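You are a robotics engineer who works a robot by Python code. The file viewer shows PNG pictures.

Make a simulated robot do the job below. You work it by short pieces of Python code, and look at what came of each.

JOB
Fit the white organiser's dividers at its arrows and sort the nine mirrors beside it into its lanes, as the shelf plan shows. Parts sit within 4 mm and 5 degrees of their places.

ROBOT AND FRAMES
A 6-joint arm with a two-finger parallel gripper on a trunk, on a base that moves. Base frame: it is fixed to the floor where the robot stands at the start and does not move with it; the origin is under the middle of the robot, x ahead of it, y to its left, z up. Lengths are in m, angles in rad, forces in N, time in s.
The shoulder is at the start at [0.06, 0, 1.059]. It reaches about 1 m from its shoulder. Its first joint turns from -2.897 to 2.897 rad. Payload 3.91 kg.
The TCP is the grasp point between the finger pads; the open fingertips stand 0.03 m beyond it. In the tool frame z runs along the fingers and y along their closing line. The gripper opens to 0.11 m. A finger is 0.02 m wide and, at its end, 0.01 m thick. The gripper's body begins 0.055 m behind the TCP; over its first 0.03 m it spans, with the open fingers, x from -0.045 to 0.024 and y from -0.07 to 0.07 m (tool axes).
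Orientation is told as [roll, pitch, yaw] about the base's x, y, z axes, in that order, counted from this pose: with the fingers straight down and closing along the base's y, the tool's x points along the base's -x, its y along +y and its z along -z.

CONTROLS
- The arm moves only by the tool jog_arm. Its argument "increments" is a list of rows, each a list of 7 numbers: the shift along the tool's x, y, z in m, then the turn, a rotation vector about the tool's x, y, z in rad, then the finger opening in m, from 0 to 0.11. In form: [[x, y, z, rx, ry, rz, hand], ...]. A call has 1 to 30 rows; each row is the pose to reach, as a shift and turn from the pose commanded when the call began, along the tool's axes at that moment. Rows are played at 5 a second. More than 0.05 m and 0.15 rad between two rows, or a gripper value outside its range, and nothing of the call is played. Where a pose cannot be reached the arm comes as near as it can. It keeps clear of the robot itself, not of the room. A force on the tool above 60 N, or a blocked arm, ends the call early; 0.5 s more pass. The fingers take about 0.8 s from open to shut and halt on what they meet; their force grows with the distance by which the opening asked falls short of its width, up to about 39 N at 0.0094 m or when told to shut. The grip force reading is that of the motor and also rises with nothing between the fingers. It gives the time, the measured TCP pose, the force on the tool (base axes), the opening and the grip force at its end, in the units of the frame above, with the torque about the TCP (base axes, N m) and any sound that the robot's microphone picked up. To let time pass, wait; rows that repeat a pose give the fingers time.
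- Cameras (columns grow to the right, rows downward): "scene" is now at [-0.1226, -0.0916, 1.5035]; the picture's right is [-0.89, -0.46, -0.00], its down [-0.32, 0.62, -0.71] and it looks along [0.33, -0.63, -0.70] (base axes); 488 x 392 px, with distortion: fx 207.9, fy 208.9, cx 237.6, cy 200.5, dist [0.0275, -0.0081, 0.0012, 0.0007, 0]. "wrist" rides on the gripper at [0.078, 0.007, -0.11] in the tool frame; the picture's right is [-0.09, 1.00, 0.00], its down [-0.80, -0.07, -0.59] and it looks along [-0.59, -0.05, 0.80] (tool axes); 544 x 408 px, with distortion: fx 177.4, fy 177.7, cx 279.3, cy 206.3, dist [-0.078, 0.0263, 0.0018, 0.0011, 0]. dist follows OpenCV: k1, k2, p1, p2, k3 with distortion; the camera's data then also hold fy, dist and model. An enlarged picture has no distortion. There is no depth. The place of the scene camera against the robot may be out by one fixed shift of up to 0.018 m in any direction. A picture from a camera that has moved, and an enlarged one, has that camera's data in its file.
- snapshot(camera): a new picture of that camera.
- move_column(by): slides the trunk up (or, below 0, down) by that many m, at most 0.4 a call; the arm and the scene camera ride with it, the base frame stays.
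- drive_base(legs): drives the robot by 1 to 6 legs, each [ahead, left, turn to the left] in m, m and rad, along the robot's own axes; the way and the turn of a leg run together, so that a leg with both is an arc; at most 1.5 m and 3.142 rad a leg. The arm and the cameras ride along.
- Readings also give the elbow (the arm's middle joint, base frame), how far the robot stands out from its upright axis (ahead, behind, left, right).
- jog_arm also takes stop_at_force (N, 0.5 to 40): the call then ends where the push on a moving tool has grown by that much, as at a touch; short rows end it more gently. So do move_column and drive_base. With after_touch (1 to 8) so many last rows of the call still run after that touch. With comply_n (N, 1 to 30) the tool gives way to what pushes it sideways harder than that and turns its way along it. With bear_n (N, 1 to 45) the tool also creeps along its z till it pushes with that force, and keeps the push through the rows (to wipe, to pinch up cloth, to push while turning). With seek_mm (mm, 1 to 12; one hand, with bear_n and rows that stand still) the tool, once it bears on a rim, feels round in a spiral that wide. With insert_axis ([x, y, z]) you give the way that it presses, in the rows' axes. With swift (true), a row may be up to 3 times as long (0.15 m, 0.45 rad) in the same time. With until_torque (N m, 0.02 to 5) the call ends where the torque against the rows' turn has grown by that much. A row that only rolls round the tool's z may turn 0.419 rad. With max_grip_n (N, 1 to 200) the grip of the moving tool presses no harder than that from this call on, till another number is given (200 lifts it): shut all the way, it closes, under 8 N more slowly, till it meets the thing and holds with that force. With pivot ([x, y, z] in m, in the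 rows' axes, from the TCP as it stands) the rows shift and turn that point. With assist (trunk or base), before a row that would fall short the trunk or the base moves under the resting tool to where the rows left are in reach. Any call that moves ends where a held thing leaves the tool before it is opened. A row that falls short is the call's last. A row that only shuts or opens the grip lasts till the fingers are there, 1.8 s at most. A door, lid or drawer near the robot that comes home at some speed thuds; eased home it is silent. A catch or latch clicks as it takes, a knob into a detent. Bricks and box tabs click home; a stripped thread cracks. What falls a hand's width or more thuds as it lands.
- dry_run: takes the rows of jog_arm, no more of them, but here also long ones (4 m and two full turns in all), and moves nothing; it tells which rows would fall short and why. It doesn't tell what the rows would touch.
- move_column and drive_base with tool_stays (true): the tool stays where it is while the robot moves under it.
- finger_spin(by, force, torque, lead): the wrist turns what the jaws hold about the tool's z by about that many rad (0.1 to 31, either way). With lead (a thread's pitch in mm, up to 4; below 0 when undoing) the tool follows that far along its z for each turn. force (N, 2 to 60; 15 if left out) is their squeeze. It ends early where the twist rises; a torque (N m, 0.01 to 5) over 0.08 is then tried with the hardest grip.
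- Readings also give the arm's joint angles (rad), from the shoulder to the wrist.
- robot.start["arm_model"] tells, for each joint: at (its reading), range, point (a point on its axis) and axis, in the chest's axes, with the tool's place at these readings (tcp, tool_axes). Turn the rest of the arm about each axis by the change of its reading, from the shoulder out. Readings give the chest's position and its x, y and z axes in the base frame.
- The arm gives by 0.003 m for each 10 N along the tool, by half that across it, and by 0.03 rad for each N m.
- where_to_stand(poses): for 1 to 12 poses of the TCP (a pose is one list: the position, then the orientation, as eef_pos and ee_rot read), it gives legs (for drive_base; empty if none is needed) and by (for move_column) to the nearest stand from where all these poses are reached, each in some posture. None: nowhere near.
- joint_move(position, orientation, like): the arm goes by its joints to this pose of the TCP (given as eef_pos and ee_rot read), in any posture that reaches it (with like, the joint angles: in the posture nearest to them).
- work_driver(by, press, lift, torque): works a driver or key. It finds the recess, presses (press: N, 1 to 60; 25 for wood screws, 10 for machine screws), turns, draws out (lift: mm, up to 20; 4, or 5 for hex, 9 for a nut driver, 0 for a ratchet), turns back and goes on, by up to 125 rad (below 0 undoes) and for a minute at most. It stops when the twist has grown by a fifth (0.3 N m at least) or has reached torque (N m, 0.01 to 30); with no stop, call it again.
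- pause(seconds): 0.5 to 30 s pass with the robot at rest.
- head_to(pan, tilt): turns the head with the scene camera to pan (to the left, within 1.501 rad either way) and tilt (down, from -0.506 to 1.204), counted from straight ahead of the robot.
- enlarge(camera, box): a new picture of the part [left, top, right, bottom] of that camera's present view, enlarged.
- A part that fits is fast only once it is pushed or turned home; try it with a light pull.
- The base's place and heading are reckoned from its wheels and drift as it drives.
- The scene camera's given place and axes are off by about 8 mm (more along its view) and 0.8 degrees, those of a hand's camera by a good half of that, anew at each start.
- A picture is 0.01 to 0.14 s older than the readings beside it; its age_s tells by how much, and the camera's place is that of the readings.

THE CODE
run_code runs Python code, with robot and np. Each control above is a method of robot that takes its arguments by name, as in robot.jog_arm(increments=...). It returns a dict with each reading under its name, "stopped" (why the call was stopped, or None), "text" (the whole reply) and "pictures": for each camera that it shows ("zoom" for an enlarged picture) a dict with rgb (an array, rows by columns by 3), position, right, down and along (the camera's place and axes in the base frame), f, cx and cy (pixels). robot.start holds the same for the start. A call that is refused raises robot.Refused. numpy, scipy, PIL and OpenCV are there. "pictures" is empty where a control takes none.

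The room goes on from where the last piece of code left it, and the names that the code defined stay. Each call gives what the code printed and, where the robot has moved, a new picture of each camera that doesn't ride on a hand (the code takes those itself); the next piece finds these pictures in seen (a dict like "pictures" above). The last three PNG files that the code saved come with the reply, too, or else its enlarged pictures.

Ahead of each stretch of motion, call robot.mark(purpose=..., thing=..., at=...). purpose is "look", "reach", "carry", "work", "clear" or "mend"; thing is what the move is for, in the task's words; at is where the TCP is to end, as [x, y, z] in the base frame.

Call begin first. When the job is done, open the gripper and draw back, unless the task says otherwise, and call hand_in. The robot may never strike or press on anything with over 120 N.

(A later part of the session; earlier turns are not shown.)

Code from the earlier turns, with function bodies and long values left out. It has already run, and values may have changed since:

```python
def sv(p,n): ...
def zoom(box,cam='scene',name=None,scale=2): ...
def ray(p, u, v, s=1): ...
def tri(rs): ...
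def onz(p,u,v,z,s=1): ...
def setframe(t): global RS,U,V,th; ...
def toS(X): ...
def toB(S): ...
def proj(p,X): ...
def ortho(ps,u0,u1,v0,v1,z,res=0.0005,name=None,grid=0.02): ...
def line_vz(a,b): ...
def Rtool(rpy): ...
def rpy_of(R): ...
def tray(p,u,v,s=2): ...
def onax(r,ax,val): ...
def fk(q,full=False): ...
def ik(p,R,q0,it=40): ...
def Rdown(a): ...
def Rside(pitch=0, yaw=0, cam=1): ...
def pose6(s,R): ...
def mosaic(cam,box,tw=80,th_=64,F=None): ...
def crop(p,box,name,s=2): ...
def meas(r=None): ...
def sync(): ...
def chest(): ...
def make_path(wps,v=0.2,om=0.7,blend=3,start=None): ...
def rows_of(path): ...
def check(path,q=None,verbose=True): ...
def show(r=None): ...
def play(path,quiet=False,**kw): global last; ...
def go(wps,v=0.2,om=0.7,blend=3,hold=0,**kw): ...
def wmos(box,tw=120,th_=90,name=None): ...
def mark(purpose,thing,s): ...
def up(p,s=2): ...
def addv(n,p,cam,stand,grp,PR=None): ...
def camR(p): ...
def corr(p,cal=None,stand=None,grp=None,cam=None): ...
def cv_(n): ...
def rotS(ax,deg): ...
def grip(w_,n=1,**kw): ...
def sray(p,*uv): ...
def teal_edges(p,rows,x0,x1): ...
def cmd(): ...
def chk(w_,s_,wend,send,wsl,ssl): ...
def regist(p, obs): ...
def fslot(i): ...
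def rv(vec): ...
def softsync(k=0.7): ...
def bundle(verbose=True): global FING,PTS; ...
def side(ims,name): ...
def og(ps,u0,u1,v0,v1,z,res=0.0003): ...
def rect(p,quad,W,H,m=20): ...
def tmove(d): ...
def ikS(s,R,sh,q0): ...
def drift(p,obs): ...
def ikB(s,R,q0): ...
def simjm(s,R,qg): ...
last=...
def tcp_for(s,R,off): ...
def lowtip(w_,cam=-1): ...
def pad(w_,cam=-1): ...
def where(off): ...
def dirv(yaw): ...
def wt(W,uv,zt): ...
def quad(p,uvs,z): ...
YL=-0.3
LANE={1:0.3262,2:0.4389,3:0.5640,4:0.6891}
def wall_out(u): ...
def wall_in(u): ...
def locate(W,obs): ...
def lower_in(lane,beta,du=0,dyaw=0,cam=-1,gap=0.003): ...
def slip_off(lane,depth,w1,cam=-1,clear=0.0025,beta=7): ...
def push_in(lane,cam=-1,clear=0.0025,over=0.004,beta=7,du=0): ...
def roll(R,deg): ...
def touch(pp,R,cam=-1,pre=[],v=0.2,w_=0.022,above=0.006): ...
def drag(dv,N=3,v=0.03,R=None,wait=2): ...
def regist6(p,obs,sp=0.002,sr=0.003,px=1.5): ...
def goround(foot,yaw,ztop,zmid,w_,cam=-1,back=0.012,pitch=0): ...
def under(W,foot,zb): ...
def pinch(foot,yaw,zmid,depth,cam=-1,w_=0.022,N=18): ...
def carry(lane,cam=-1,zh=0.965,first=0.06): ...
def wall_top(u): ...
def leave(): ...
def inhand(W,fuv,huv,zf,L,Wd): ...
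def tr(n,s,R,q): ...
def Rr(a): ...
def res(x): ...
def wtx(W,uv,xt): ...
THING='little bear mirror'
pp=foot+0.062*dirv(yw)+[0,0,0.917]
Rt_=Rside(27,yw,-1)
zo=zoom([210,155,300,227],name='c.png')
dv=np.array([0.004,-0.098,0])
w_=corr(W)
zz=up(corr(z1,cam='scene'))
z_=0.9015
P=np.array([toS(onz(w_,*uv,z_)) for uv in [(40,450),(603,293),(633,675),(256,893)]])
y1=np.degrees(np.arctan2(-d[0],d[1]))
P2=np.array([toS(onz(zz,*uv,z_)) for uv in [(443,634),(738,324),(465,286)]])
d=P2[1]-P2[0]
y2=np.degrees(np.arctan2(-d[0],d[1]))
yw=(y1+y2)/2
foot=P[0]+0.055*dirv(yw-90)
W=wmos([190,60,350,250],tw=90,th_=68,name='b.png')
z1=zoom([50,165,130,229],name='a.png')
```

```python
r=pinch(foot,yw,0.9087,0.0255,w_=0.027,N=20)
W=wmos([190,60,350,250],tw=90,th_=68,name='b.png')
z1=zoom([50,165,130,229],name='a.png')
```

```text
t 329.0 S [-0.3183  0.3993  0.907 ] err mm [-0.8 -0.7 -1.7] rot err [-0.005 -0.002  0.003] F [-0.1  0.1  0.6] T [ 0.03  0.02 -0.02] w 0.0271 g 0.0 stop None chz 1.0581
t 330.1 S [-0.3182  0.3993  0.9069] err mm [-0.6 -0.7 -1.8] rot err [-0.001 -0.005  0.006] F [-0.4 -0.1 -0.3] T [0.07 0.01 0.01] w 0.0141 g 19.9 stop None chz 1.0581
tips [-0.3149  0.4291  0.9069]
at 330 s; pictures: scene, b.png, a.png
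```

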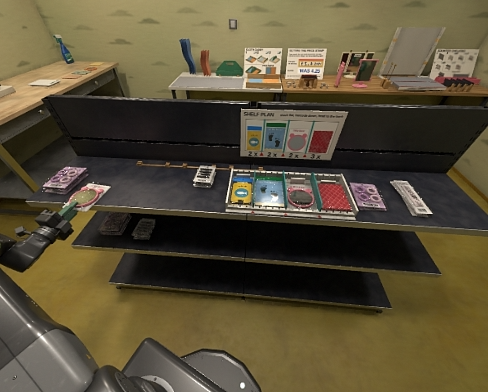

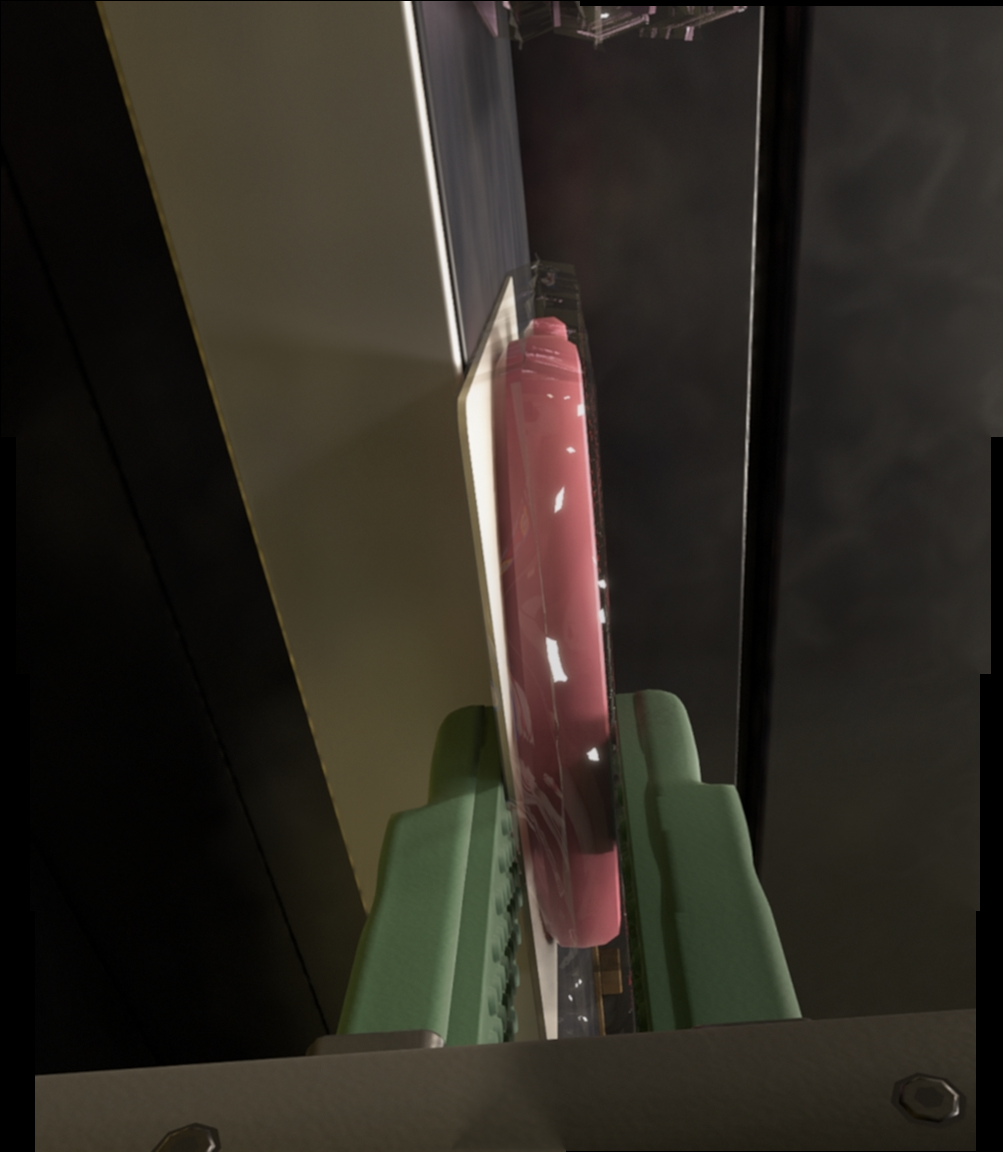

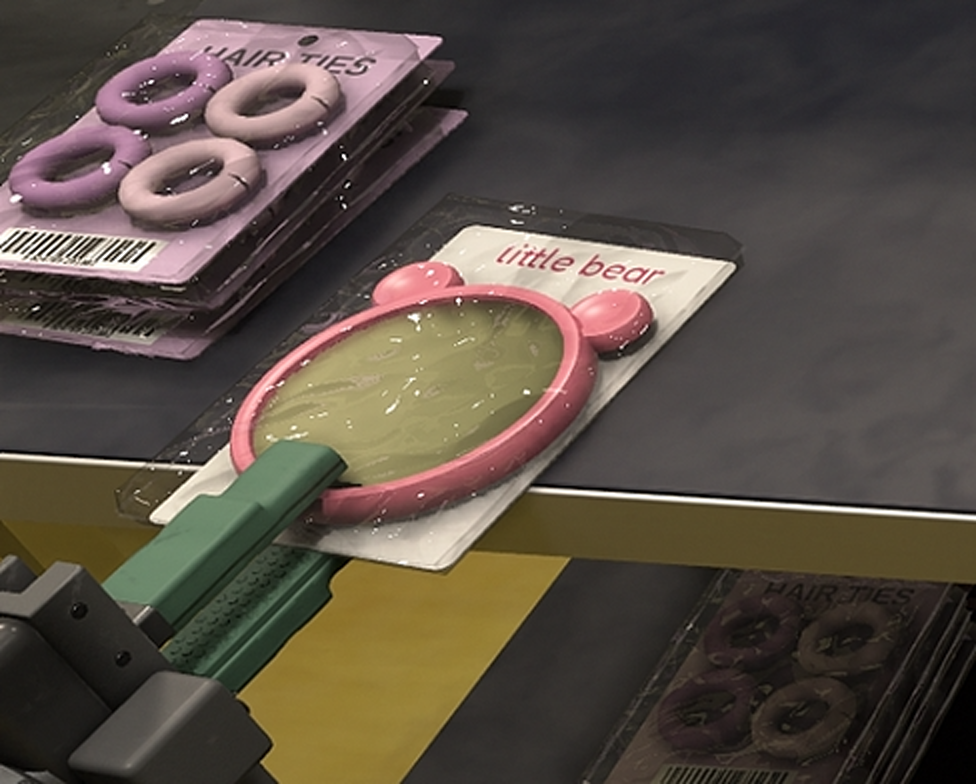

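```python
off,ang=inhand(W,(461,398),(511,277),0.007,0.145,0.110)
r=carry(3,zh=0.969)
W=wmos([190,60,350,250],tw=90,th_=68,name='b.png')
z2=zoom([265,160,345,224],name='a.png')
```

```text
offset to the left 0.0006, yaw in hand -0.76
rows 25 ik err 0.0001 max dq [0.13 0.05 0.   0.12 0.14 0.03 0.09] 
 qmin [ 0.15  0.94  0.    0.98 -0.82 -1.37  0.7 ] qmax [ 1.95  1.29  0.    1.98  1.3  -1.18  1.91] qend [ 1.95  1.12  0.    1.56 -0.82 -1.24  1.91]
every row is in reach
t 336.1 S [0.5628 0.415  0.967 ] err mm [-1.2 -1.5 -2. ] rot err [ 0.     0.005 -0.008] F [ 0.   0.6 -1. ] T [-0.05  0.   -0.03] w 0.0144 g 19.7 stop None chz 1.0576
at 336 s; pictures: scene, b.png, a.png
```

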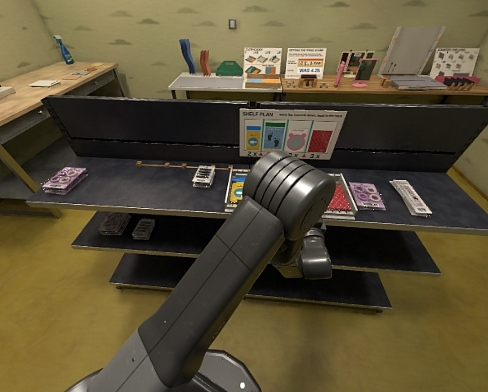

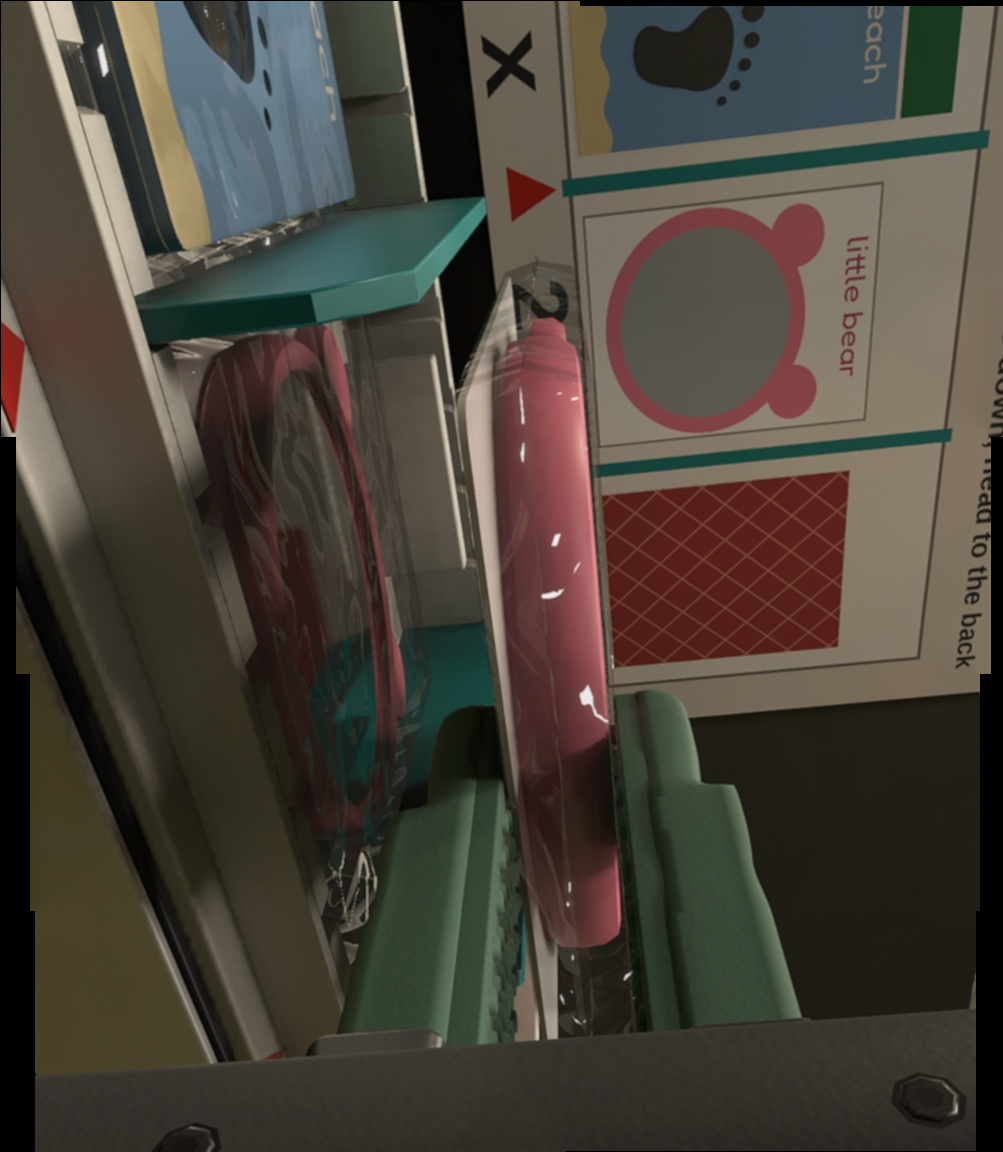

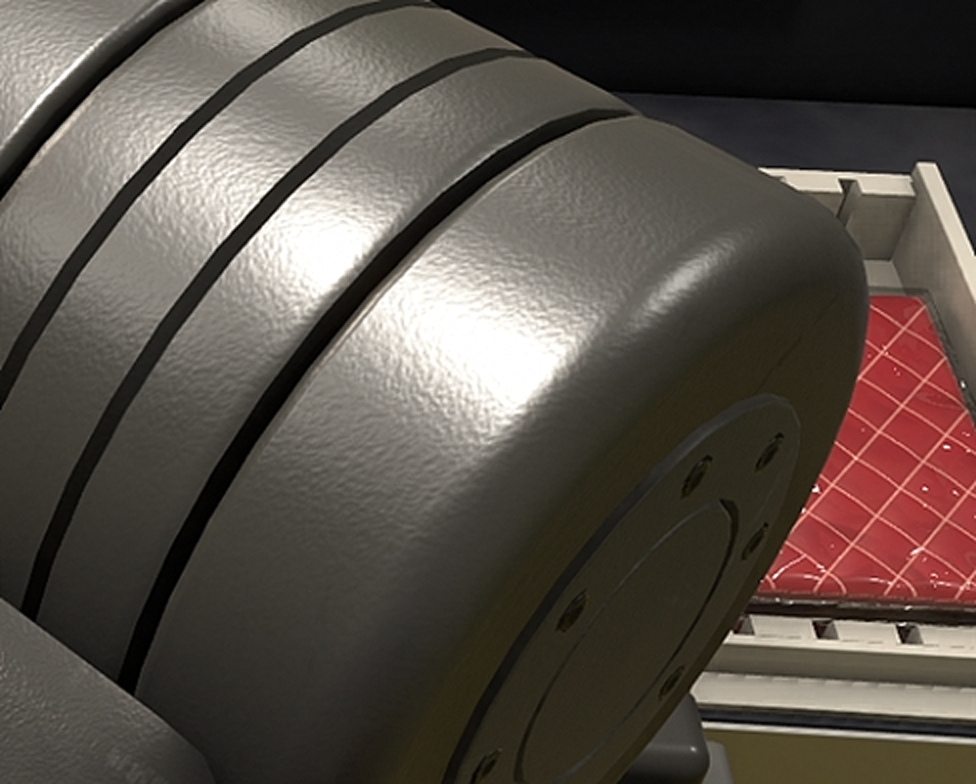

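```python
a=wt(W,(314,320),0.039);b=wt(W,(485,217),0.2325);al=np.degrees((b[0]-a[0])/(b[2]-a[2]));print(a,b,'lane yaw in hand',al)
p_,R_=meas();zt=toS(R_[:,2]);hy=np.degrees(np.arctan2(-zt[0],zt[1]));print('hand yaw',hy,'lane yaw',hy+al,'lane centre by wrist',where([a[0]-0.061,0,a[2]]))
dy=float(np.clip(hy+al-ang-YL,-1,1));du=float(np.clip(where([a[0]-0.061,0,a[2]])[0]-LANE[3]+off,-0.0015,0.0015));print(dy,du)
softsync(0.9)
r=lower_in(3,0.0,du=du,dyaw=dy*0.8,gap=0.0035)
W=wmos([190,60,350,250],tw=90,th_=68,name='b.png')
```

```text
[ 0.0608 -0.0274  0.039 ] [ 0.0618 -0.0159  0.2325] lane yaw in hand 0.29682640574918917
hand yaw -0.7612360283439742 lane yaw -0.464409622594785 lane centre by wrist [0.5635 0.454  0.967 ]
0.5991611913864388 9.183259052356757e-05
t 337.4 S [0.5642 0.4135 0.9323] err mm [-0.  -2.7 -0. ] rot err [-0.002 -0.    -0.   ] F [-0.8 -0.2 -0.3] T [-0.05  0.   -0.02] w 0.0144 g 19.6 stop None chz 1.0577
t 338.8 S [0.568  0.414  0.9254] err mm [0. 0. 0.] rot err [0. 0. 0.] F [0.3 0.5 0.5] T [-0.04  0.02 -0.01] w 0.0144 g 19.5 stop stopped in row 5: the force on the tool changed by as much as was asked; the commanded pose now lies on the row's line, as far along as the tool got chz 1.0576
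pad tip [0.5679 0.4441 0.9183] aim [0.5641 0.4462 0.9181]
at 339 s; pictures: scene, b.png
```

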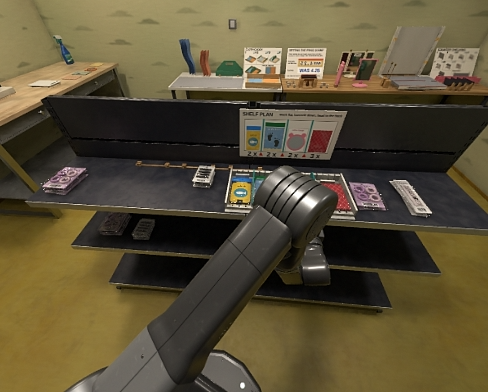

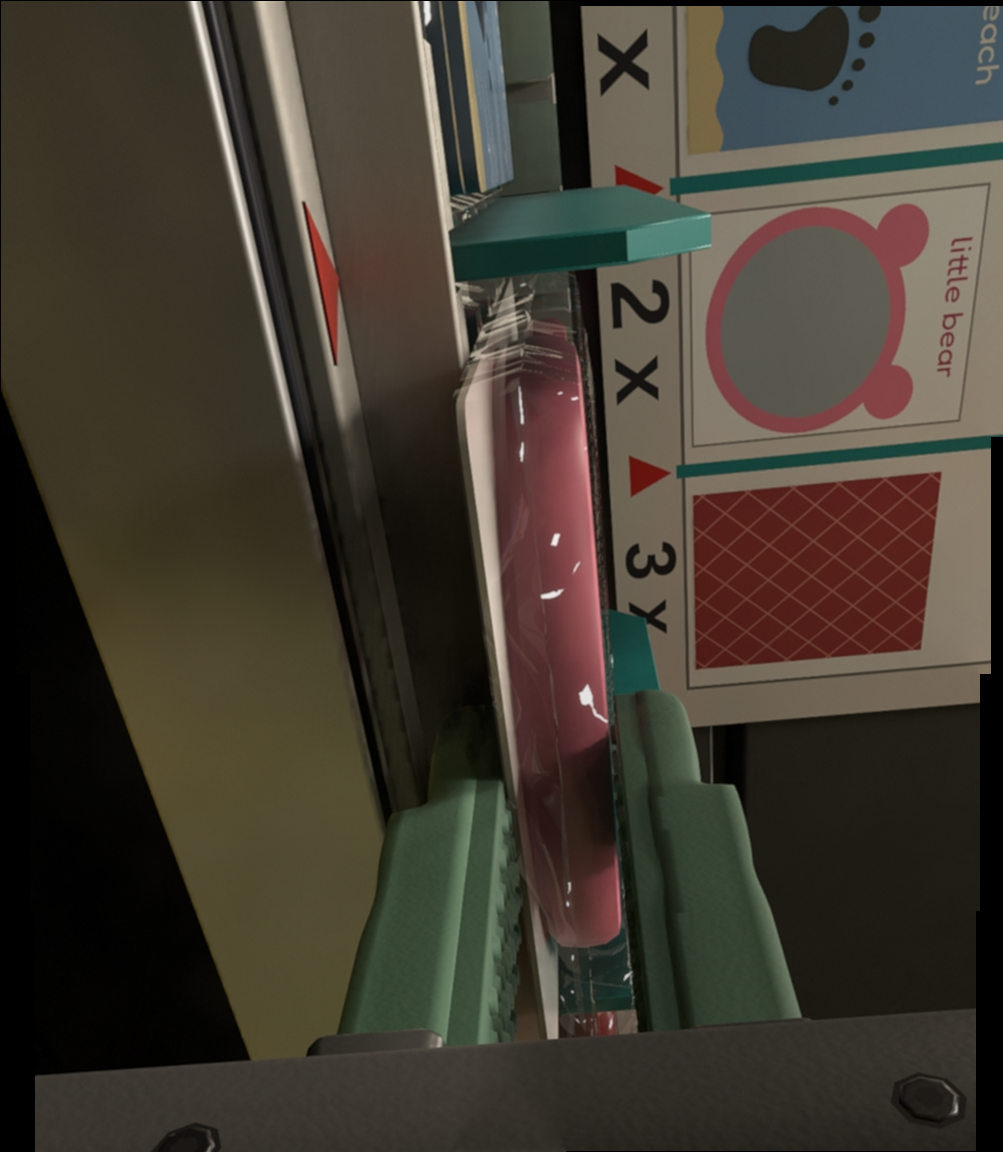

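```python
a=wt(W,(628,261),0.040);b=wt(W,(618,186),0.2335);print(a,b,'lane yaw in hand',np.degrees((b[0]-0.003-a[0])/(b[2]-a[2])))
p_,R_=meas();zt=toS(R_[:,2]);print('hand yaw',np.degrees(np.arctan2(-zt[0],zt[1])),'lane centre by wrist',where([a[0]-0.061,0,a[2]]),'mirror centre',where([off+0.075*np.radians(ang),0,0.08]))
print(last['text'][:900])
```

```text
[0.0636 0.0131 0.04  ] [0.0656 0.0216 0.2335] lane yaw in hand -0.2924329782781047
hand yaw 0.21285057121137405 lane centre by wrist [0.5653 0.454  0.9255] mirror centre [0.5681 0.494  0.9257]
clock: 338.8
eef_pos: [-0.3638, -0.6014, 0.9254]
ee_rot: [1.574, 0.0, -2.741]
contact_force: [-0.1, -0.6, 0.5]
ft_torque: [0.04, 0.0, -0.01]
width: 0.0144
grasp_force: 19.5
joint angles: [1.958, 1.206, 0.0, 1.527, -0.826, -1.29, 1.864]
elbow: [-0.3462, -0.2979, 1.2609]
joints allow a turn about the tool's z of: [1.047, -4.887]
trunk travel left (down, up): [-0.474, 0.066]
robot x, y, heading: [-0.2647, 0.059, 0.003]
stands out: [0.28, 0.28, 0.28, 0.692]
chest position: [-0.2664, 0.0568, 1.0576]
chest axes: [[1.0, 0.004, 0.0014], [-0.004, 1.0, 0.0022], [-0.0014, -0.0022, 1.0]]
head pan, tilt: [-1.089, 0.773]
stopped in row 5: the force on the tool changed by as much as was asked; the commanded pose now lies on the row's line, as far along as the tool got
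at 339 s; pictures: none, as the robot has not moved
```

```python
mark('carry',THING,cmd()+[-0.0033,0.001,0.0005])
r=go([(cmd()+[-0.0033,0.001,0.0008],None,0)],v=0.01,blend=1,stop_at_force=4)
W=wmos([190,60,350,250],tw=90,th_=68,name='b.png')
```

```text
t 339.6 S [0.5635 0.4147 0.9275] err mm [-1.2 -0.3  1.3] rot err [ 0. -0.  0.] F [-0.1 -0.7 -0.4] T [-0.05  0.01 -0.04] w 0.0144 g 19.9 stop None chz 1.0576
at 340 s; pictures: scene, b.png
```

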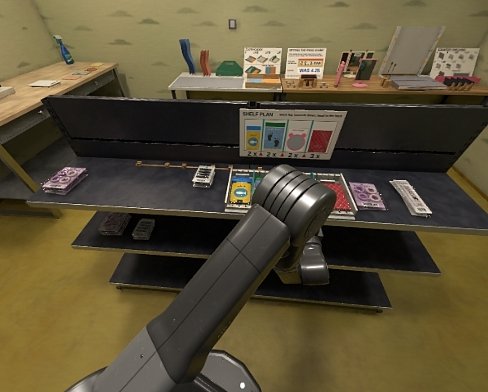

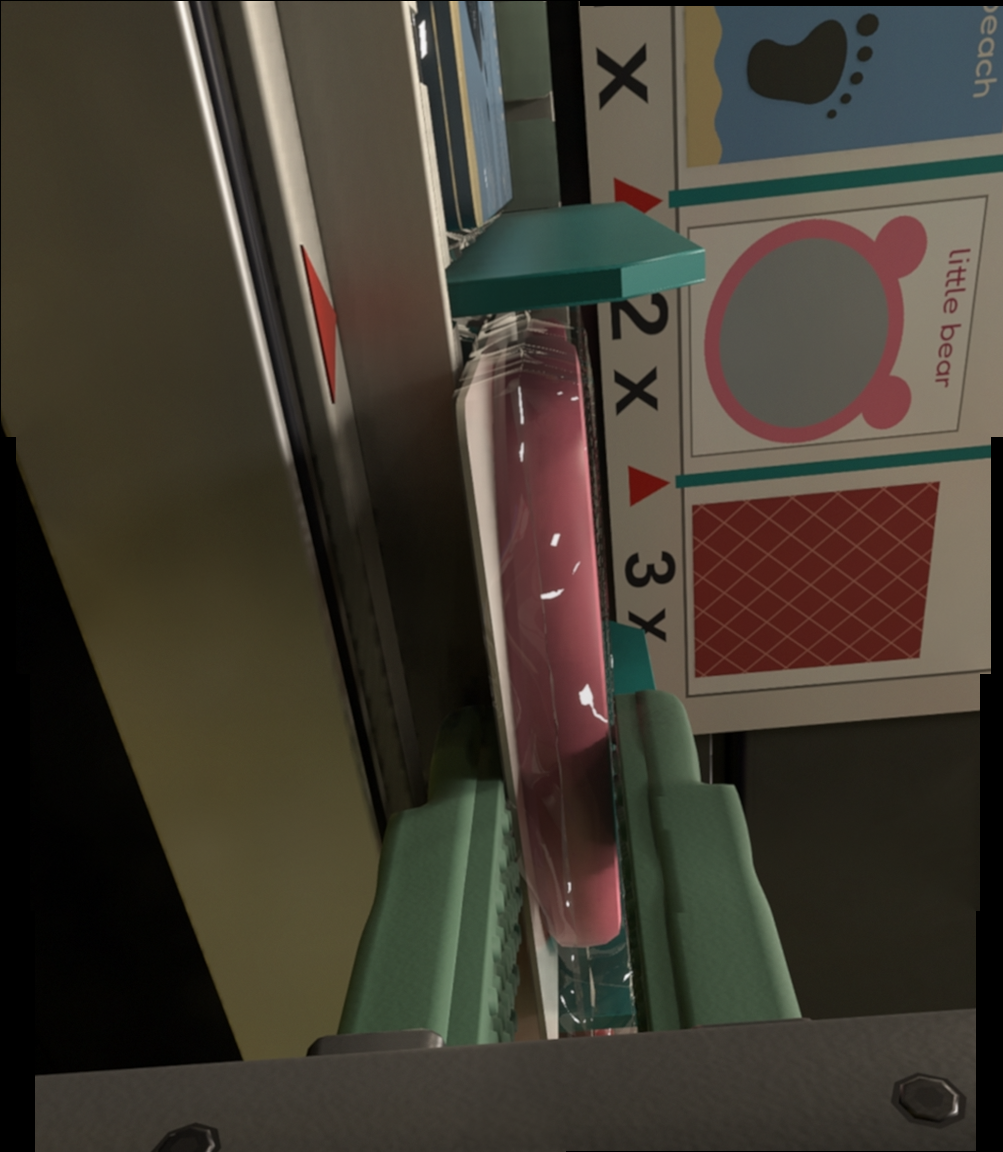

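```python
a=wt(W,(622,301),0.0393);print(a,'lane centre by wrist',where([a[0]-0.061,0,a[2]]),'mirror centre',where([off+0.075*np.radians(ang),0,0.08]))
mark('work',THING,[LANE[3],0.4372,0.9455])
softsync(0.5)
slip_off(3,0.0255,0.0225,clear=0.003)
r=push_in(3,clear=0.003,over=0.004)
W=wmos([190,60,350,250],tw=90,th_=68,name='b.png')
z2=zoom([265,160,345,224],name='a.png')
```

```text
[0.0594 0.0121 0.0393] lane centre by wrist [0.565  0.454  0.9276] mirror centre [0.5636 0.4947 0.9278]
t 340.4 S [0.5625 0.416  0.9276] err mm [-1.6  1.1  0.7] rot err [-0.002  0.001  0.   ] F [-0.6 -1.  -0.5] T [ 0.02 -0.01  0.04] w 0.0221 g 0.0 stop None chz 1.0576
t 342.1 S [0.561  0.381  0.9474] err mm [-2.9  1.   1.5] rot err [-0.001 -0.006 -0.001] F [ 1.1 -0.2 -0.3] T [-0.03 -0.01 -0.01] w 0.0221 g 0.1 stop None chz 1.0576
pad tip [0.5612 0.4094 0.9328]
t 344.8 S [0.5621 0.4391 0.9465] err mm [-1.7  2.   0.8] rot err [-0.001 -0.006 -0.001] F [-0.5 -0.6  0.4] T [0.03 0.01 0.  ] w 0.0221 g 0.1 stop None chz 1.0577
pad tip [0.5624 0.4675 0.9319] wall in 0.46148
at 345 s; pictures: scene, b.png, a.png
```

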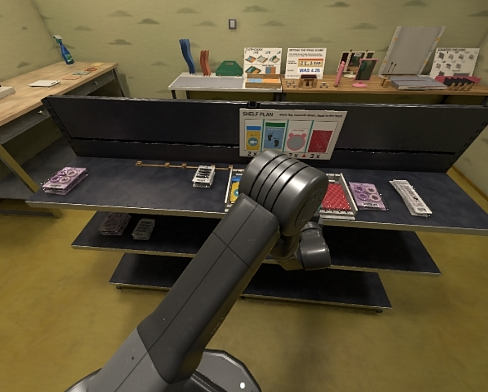

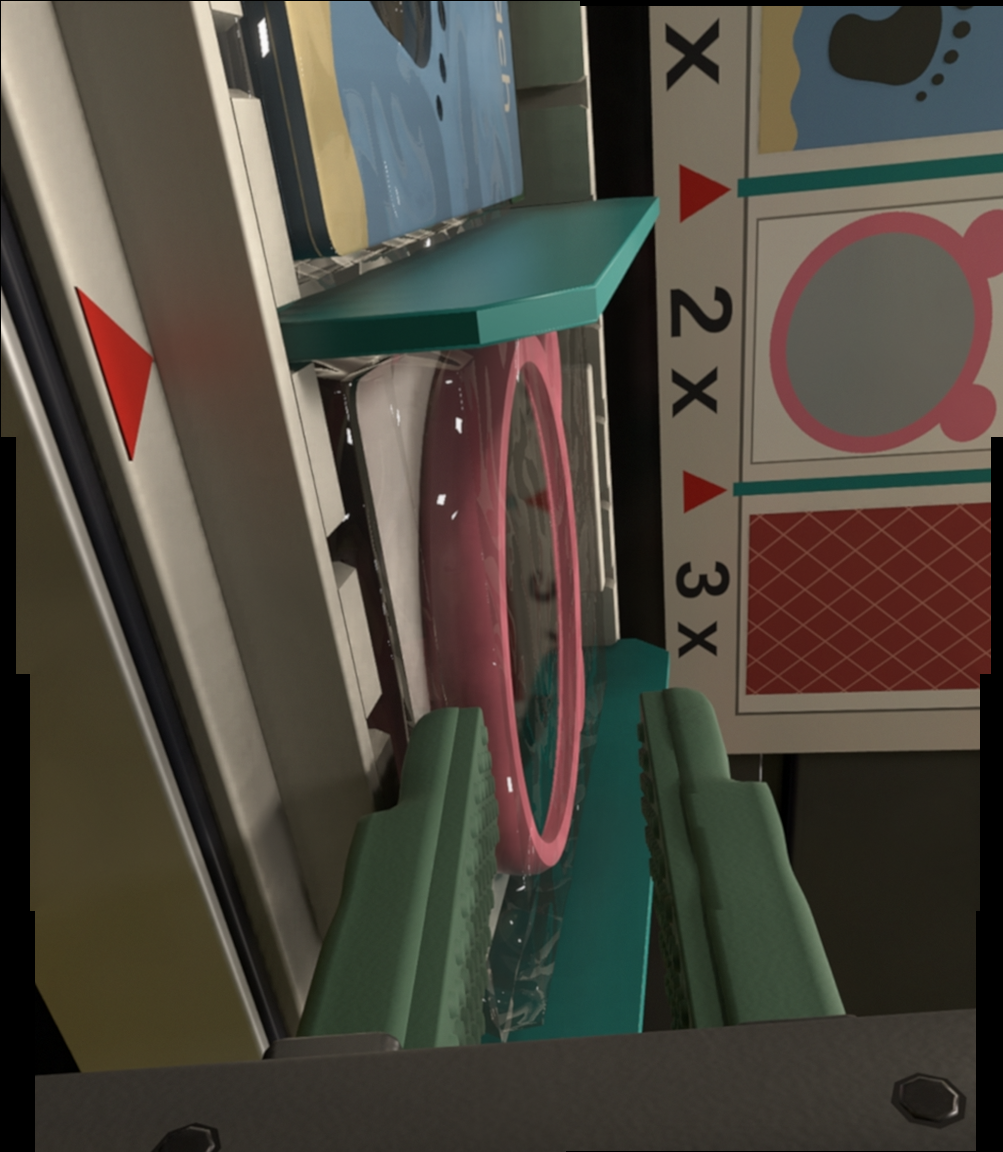

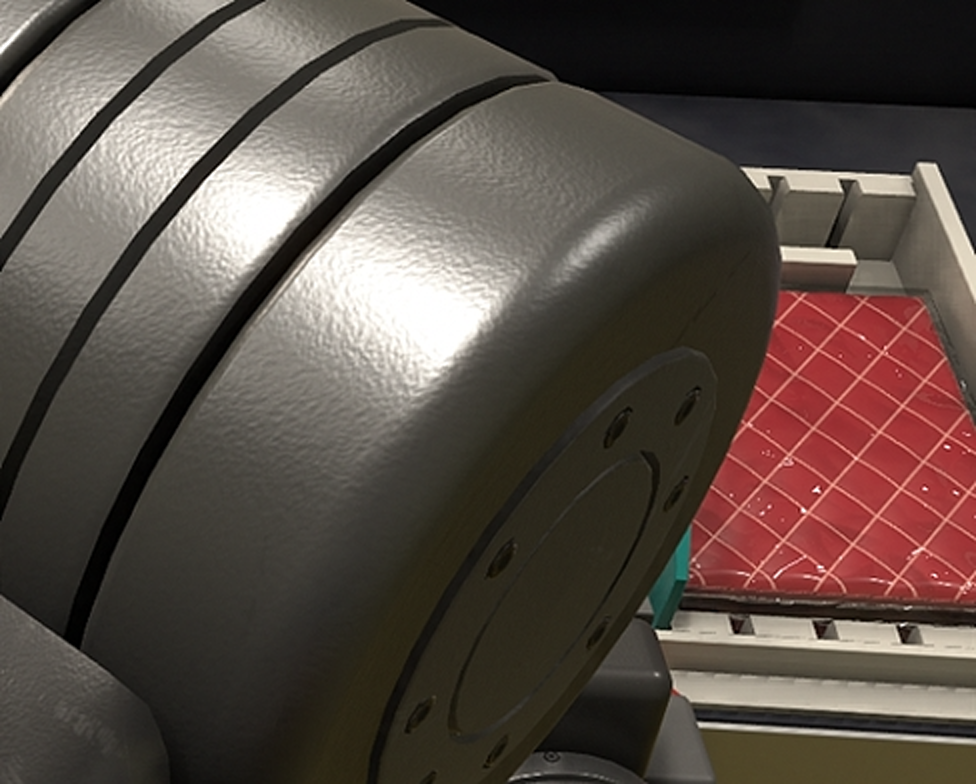

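```python
zz=up(corr(zo,cam='scene'))
ims=[og(zz,0.265,0.39,0.435,0.675,z_,res=0.00025) for z_ in (0.9165,0.920)]
side(ims,'a.png')
for n,uv,z_ in [('hdr BL',(250,247),0.9162),('hdr BR',(467,257),0.9162),('hole',(358,267),0.9162),('foot L top',(240,516),0.9195),('foot R top',(420,525),0.9195),('stop TFL',(287,215),0.9335),('stop TFR',(434,222),0.9335),('wall in',(196,539),0.9172),('wall in',(455,553),0.9172),('lwall in top',(186,520),0.9395),('lwall in top b',(249,147),0.9395)]:
    print(n,toS(onz(zz,*uv,z_)).round(4))
print(toS(PTS['stop1 TL']),wall_in(0.326),LANE)
w_=corr(W);print('bear card FL',toS(onz(w_,355,385,0.9195)),'edge',toS(onz(w_,412,715,0.9195)))
```

```text
hdr BL [0.282  0.6315 0.9162]
hdr BR [0.3713 0.6322 0.9162]
hole [0.3272 0.6221 0.9162]
foot L top [0.294  0.4731 0.9195]
foot R top [0.359  0.4738 0.9195]
stop TFL [0.2974 0.6317 0.9335]
stop TFR [0.357  0.632  0.9335]
wall in [0.2792 0.4625 0.9172]
wall in [0.372  0.4631 0.9172]
lwall in top [0.2779 0.45   0.9395]
lwall in top b [0.2783 0.6684 0.9395]
[0.2971 0.6337 0.932 ] 0.46266999999999997 {1: 0.3262, 2: 0.4389, 3: 0.564, 4: 0.6891}
bear card FL [0.5085 0.4701 0.9195] edge [0.5544 0.4678 0.9195]
at 345 s; pictures: a.png
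```

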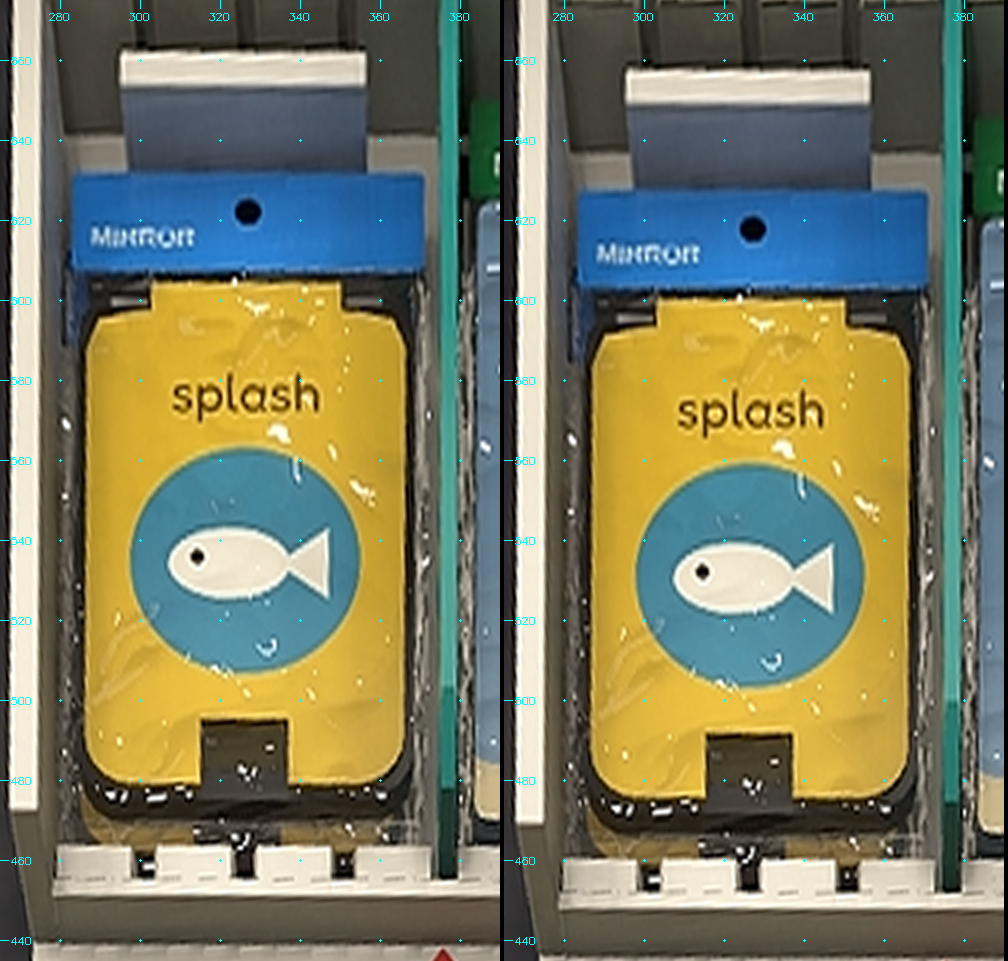

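```python
z4=zoom([320,170,362,204],name='a.png');z5=zoom([320,192,362,226],name='b.png')
A=up(corr(z4,cam='scene'));B=up(corr(z5,cam='scene'))
side([og([A,B],0.62,0.77,0.435,0.675,z_,res=0.00025) for z_ in (0.9186,0.926)],'c.png')
```

```text
at 345 s; pictures: a.png, b.png, c.png
```

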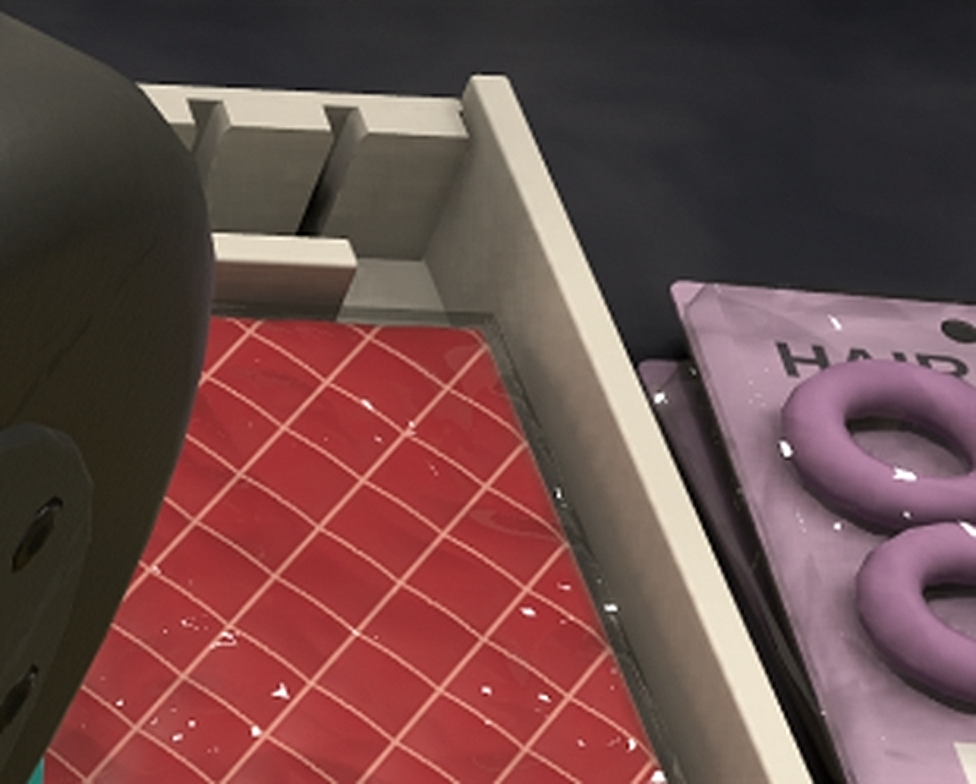

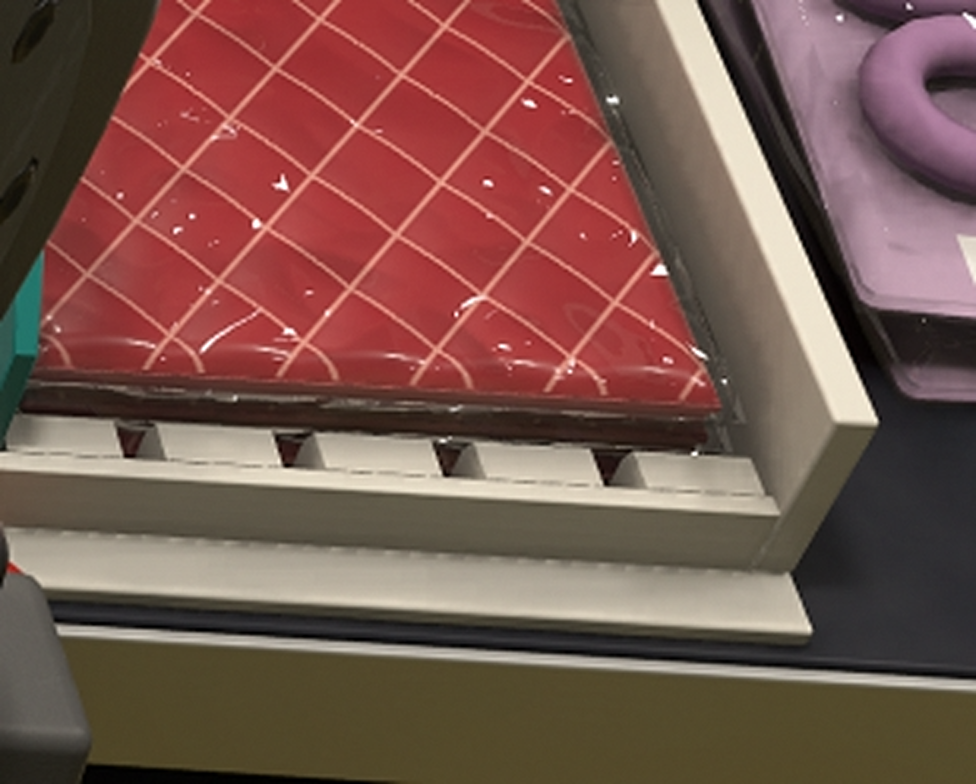

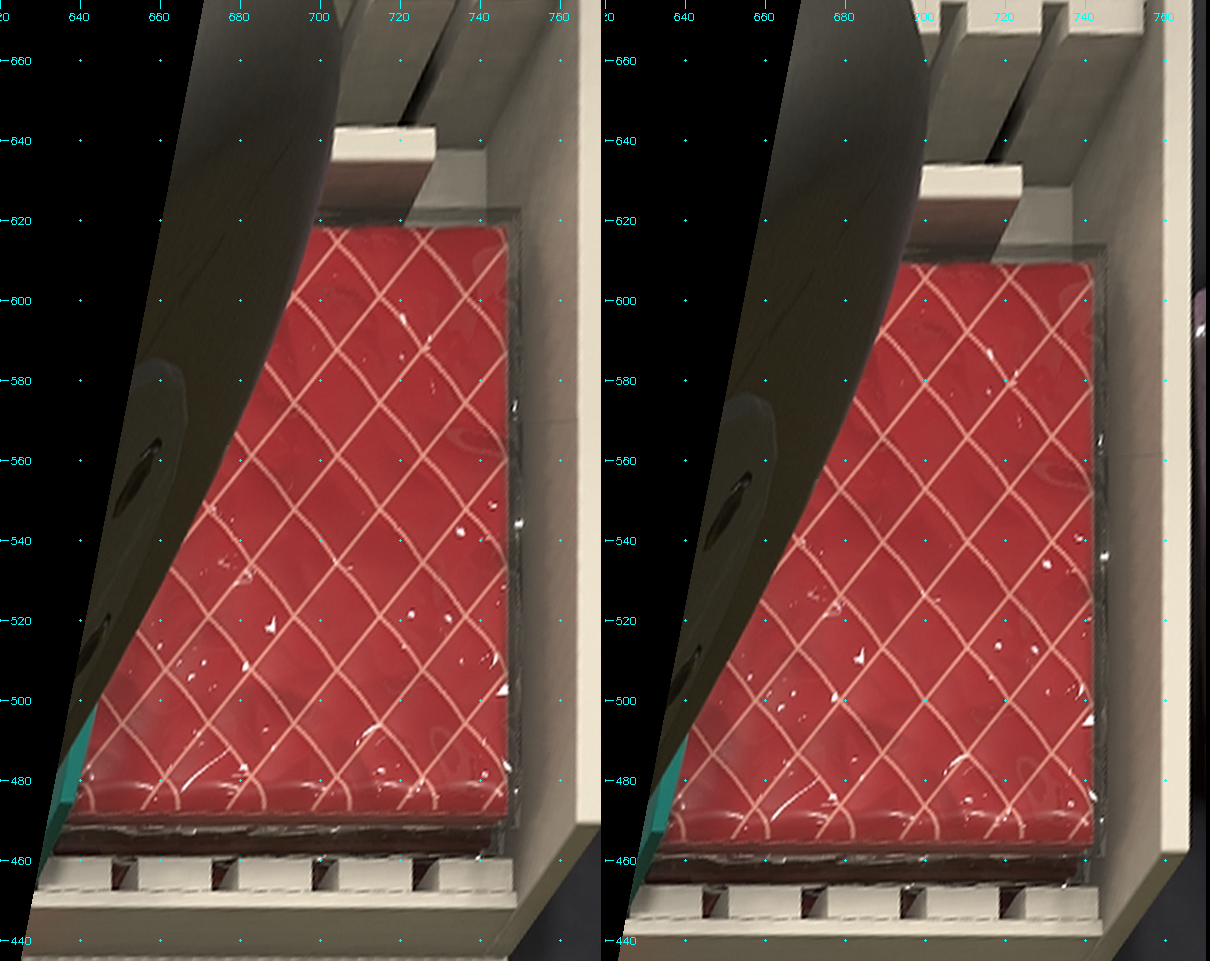

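```python
for pit in (27,35,42):
    R=Rside(pit,YL,-1);T=tcp_for([LANE[1],0.535,0.9205],R,lowtip(0.022))
    f=lambda o:(T+toS(R@np.array(o))).round(4)
    print(pit,'TCP',T.round(4),'step',f([0,-0.026,0.003]),'finger root',f([0,-0.028,-0.045]),'body low',f([0,-0.056,-0.055]),'rail',f([0,-0.07,-0.055]),'side box',f([-0.045,-0.02,-0.055]))
    q=np.array(last['joint angles'])
    q=tr('mid',[0.45,0.42,0.985],Rside(15,YL,-1),q);q=tr('there',T,R,q)
```

```text
27 TCP [0.3261 0.5194 0.9515] step [0.3261 0.5102 0.9269] finger root [0.3258 0.4666 0.947 ] body low [0.3257 0.4449 0.9266] rail [0.3257 0.4386 0.9141] side box [0.3708 0.461  0.9586]
mid [ 1.74  0.89  0.    1.8  -0.68 -0.94  1.85] 0.0
there [ 1.38  0.92  0.    1.62 -0.35 -0.52  1.79] 0.0
35 TCP [0.3261 0.5238 0.9534] step [0.3261 0.5114 0.9303] finger root [0.3259 0.4709 0.9562] body low [0.3257 0.4466 0.939 ] rail [0.3257 0.4386 0.9276] side box [0.3708 0.4671 0.9685]
mid [ 1.74  0.89  0.    1.8  -0.68 -0.94  1.85] 0.0
there [ 1.38  0.89  0.    1.59 -0.51 -0.33  1.94] 0.0
42 TCP [0.3262 0.5279 0.9545] step [0.3261 0.5127 0.9331] finger root [0.3259 0.4757 0.9638] body low [0.3258 0.4496 0.9497] rail [0.3257 0.4402 0.9393] side box [0.3709 0.4734 0.9764]
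mid [ 1.74  0.89  0.    1.8  -0.68 -0.94  1.85] 0.0
there [ 1.4   0.88  0.    1.57 -0.88 -0.21  2.29] 0.0001
at 345 s; pictures: none, as the robot has not moved
```

```python
THING='splash mirror'
softsync(0.6)
Rt_=Rside(34,YL,-1);pp=np.array([LANE[1],0.538,0.921])
mark('mend',THING,tcp_for(pp+[0,-0.006,0],Rt_,lowtip(0.022)))
r=touch(pp,Rt_,pre=[leave(),([0.47,0.425,1.0],Rside(18,YL,-1),0.022),([0.345,0.50,1.012],Rside(32,YL,-1),0.022)],v=0.18,w_=0.022,above=0.009)
W=wmos([150,40,390,250],name='b.png')
z3=zoom([270,160,345,220],name='a.png')
z1=zoom([205,160,285,224],name='c.png')
```

```text
rows 13 ik err 0.0000 max dq [0.08 0.07 0.   0.06 0.06 0.12 0.04] 
 qmin [ 1.38  0.78  0.    1.52 -0.86 -1.12  1.92] qmax [ 1.94  1.12  0.    1.76 -0.51 -0.33  2.03] qend [ 1.38  0.88  0.    1.59 -0.51 -0.33  1.95]
t 348.6 S [0.3259 0.5271 0.9625] err mm [-0.3  0.9 -0.2] rot err [-0.003  0.002  0.003] F [ 0.   0.  -0.2] T [0.01 0.01 0.03] w 0.0221 g 0.1 stop None chz 1.0586
t 350.2 S [0.3261 0.5256 0.9573] err mm [0. 0. 0.] rot err [0. 0. 0.] F [0.7 0.  0.2] T [-0.   -0.01  0.01] w 0.0221 g 0.1 stop stopped in row 5: the force on the tool changed by as much as was asked; the commanded pose now lies on the row's line, as far along as the tool got chz 1.0586
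tip [0.3261 0.5372 0.9246]
at 350 s; pictures: scene, b.png, a.png, c.png
```

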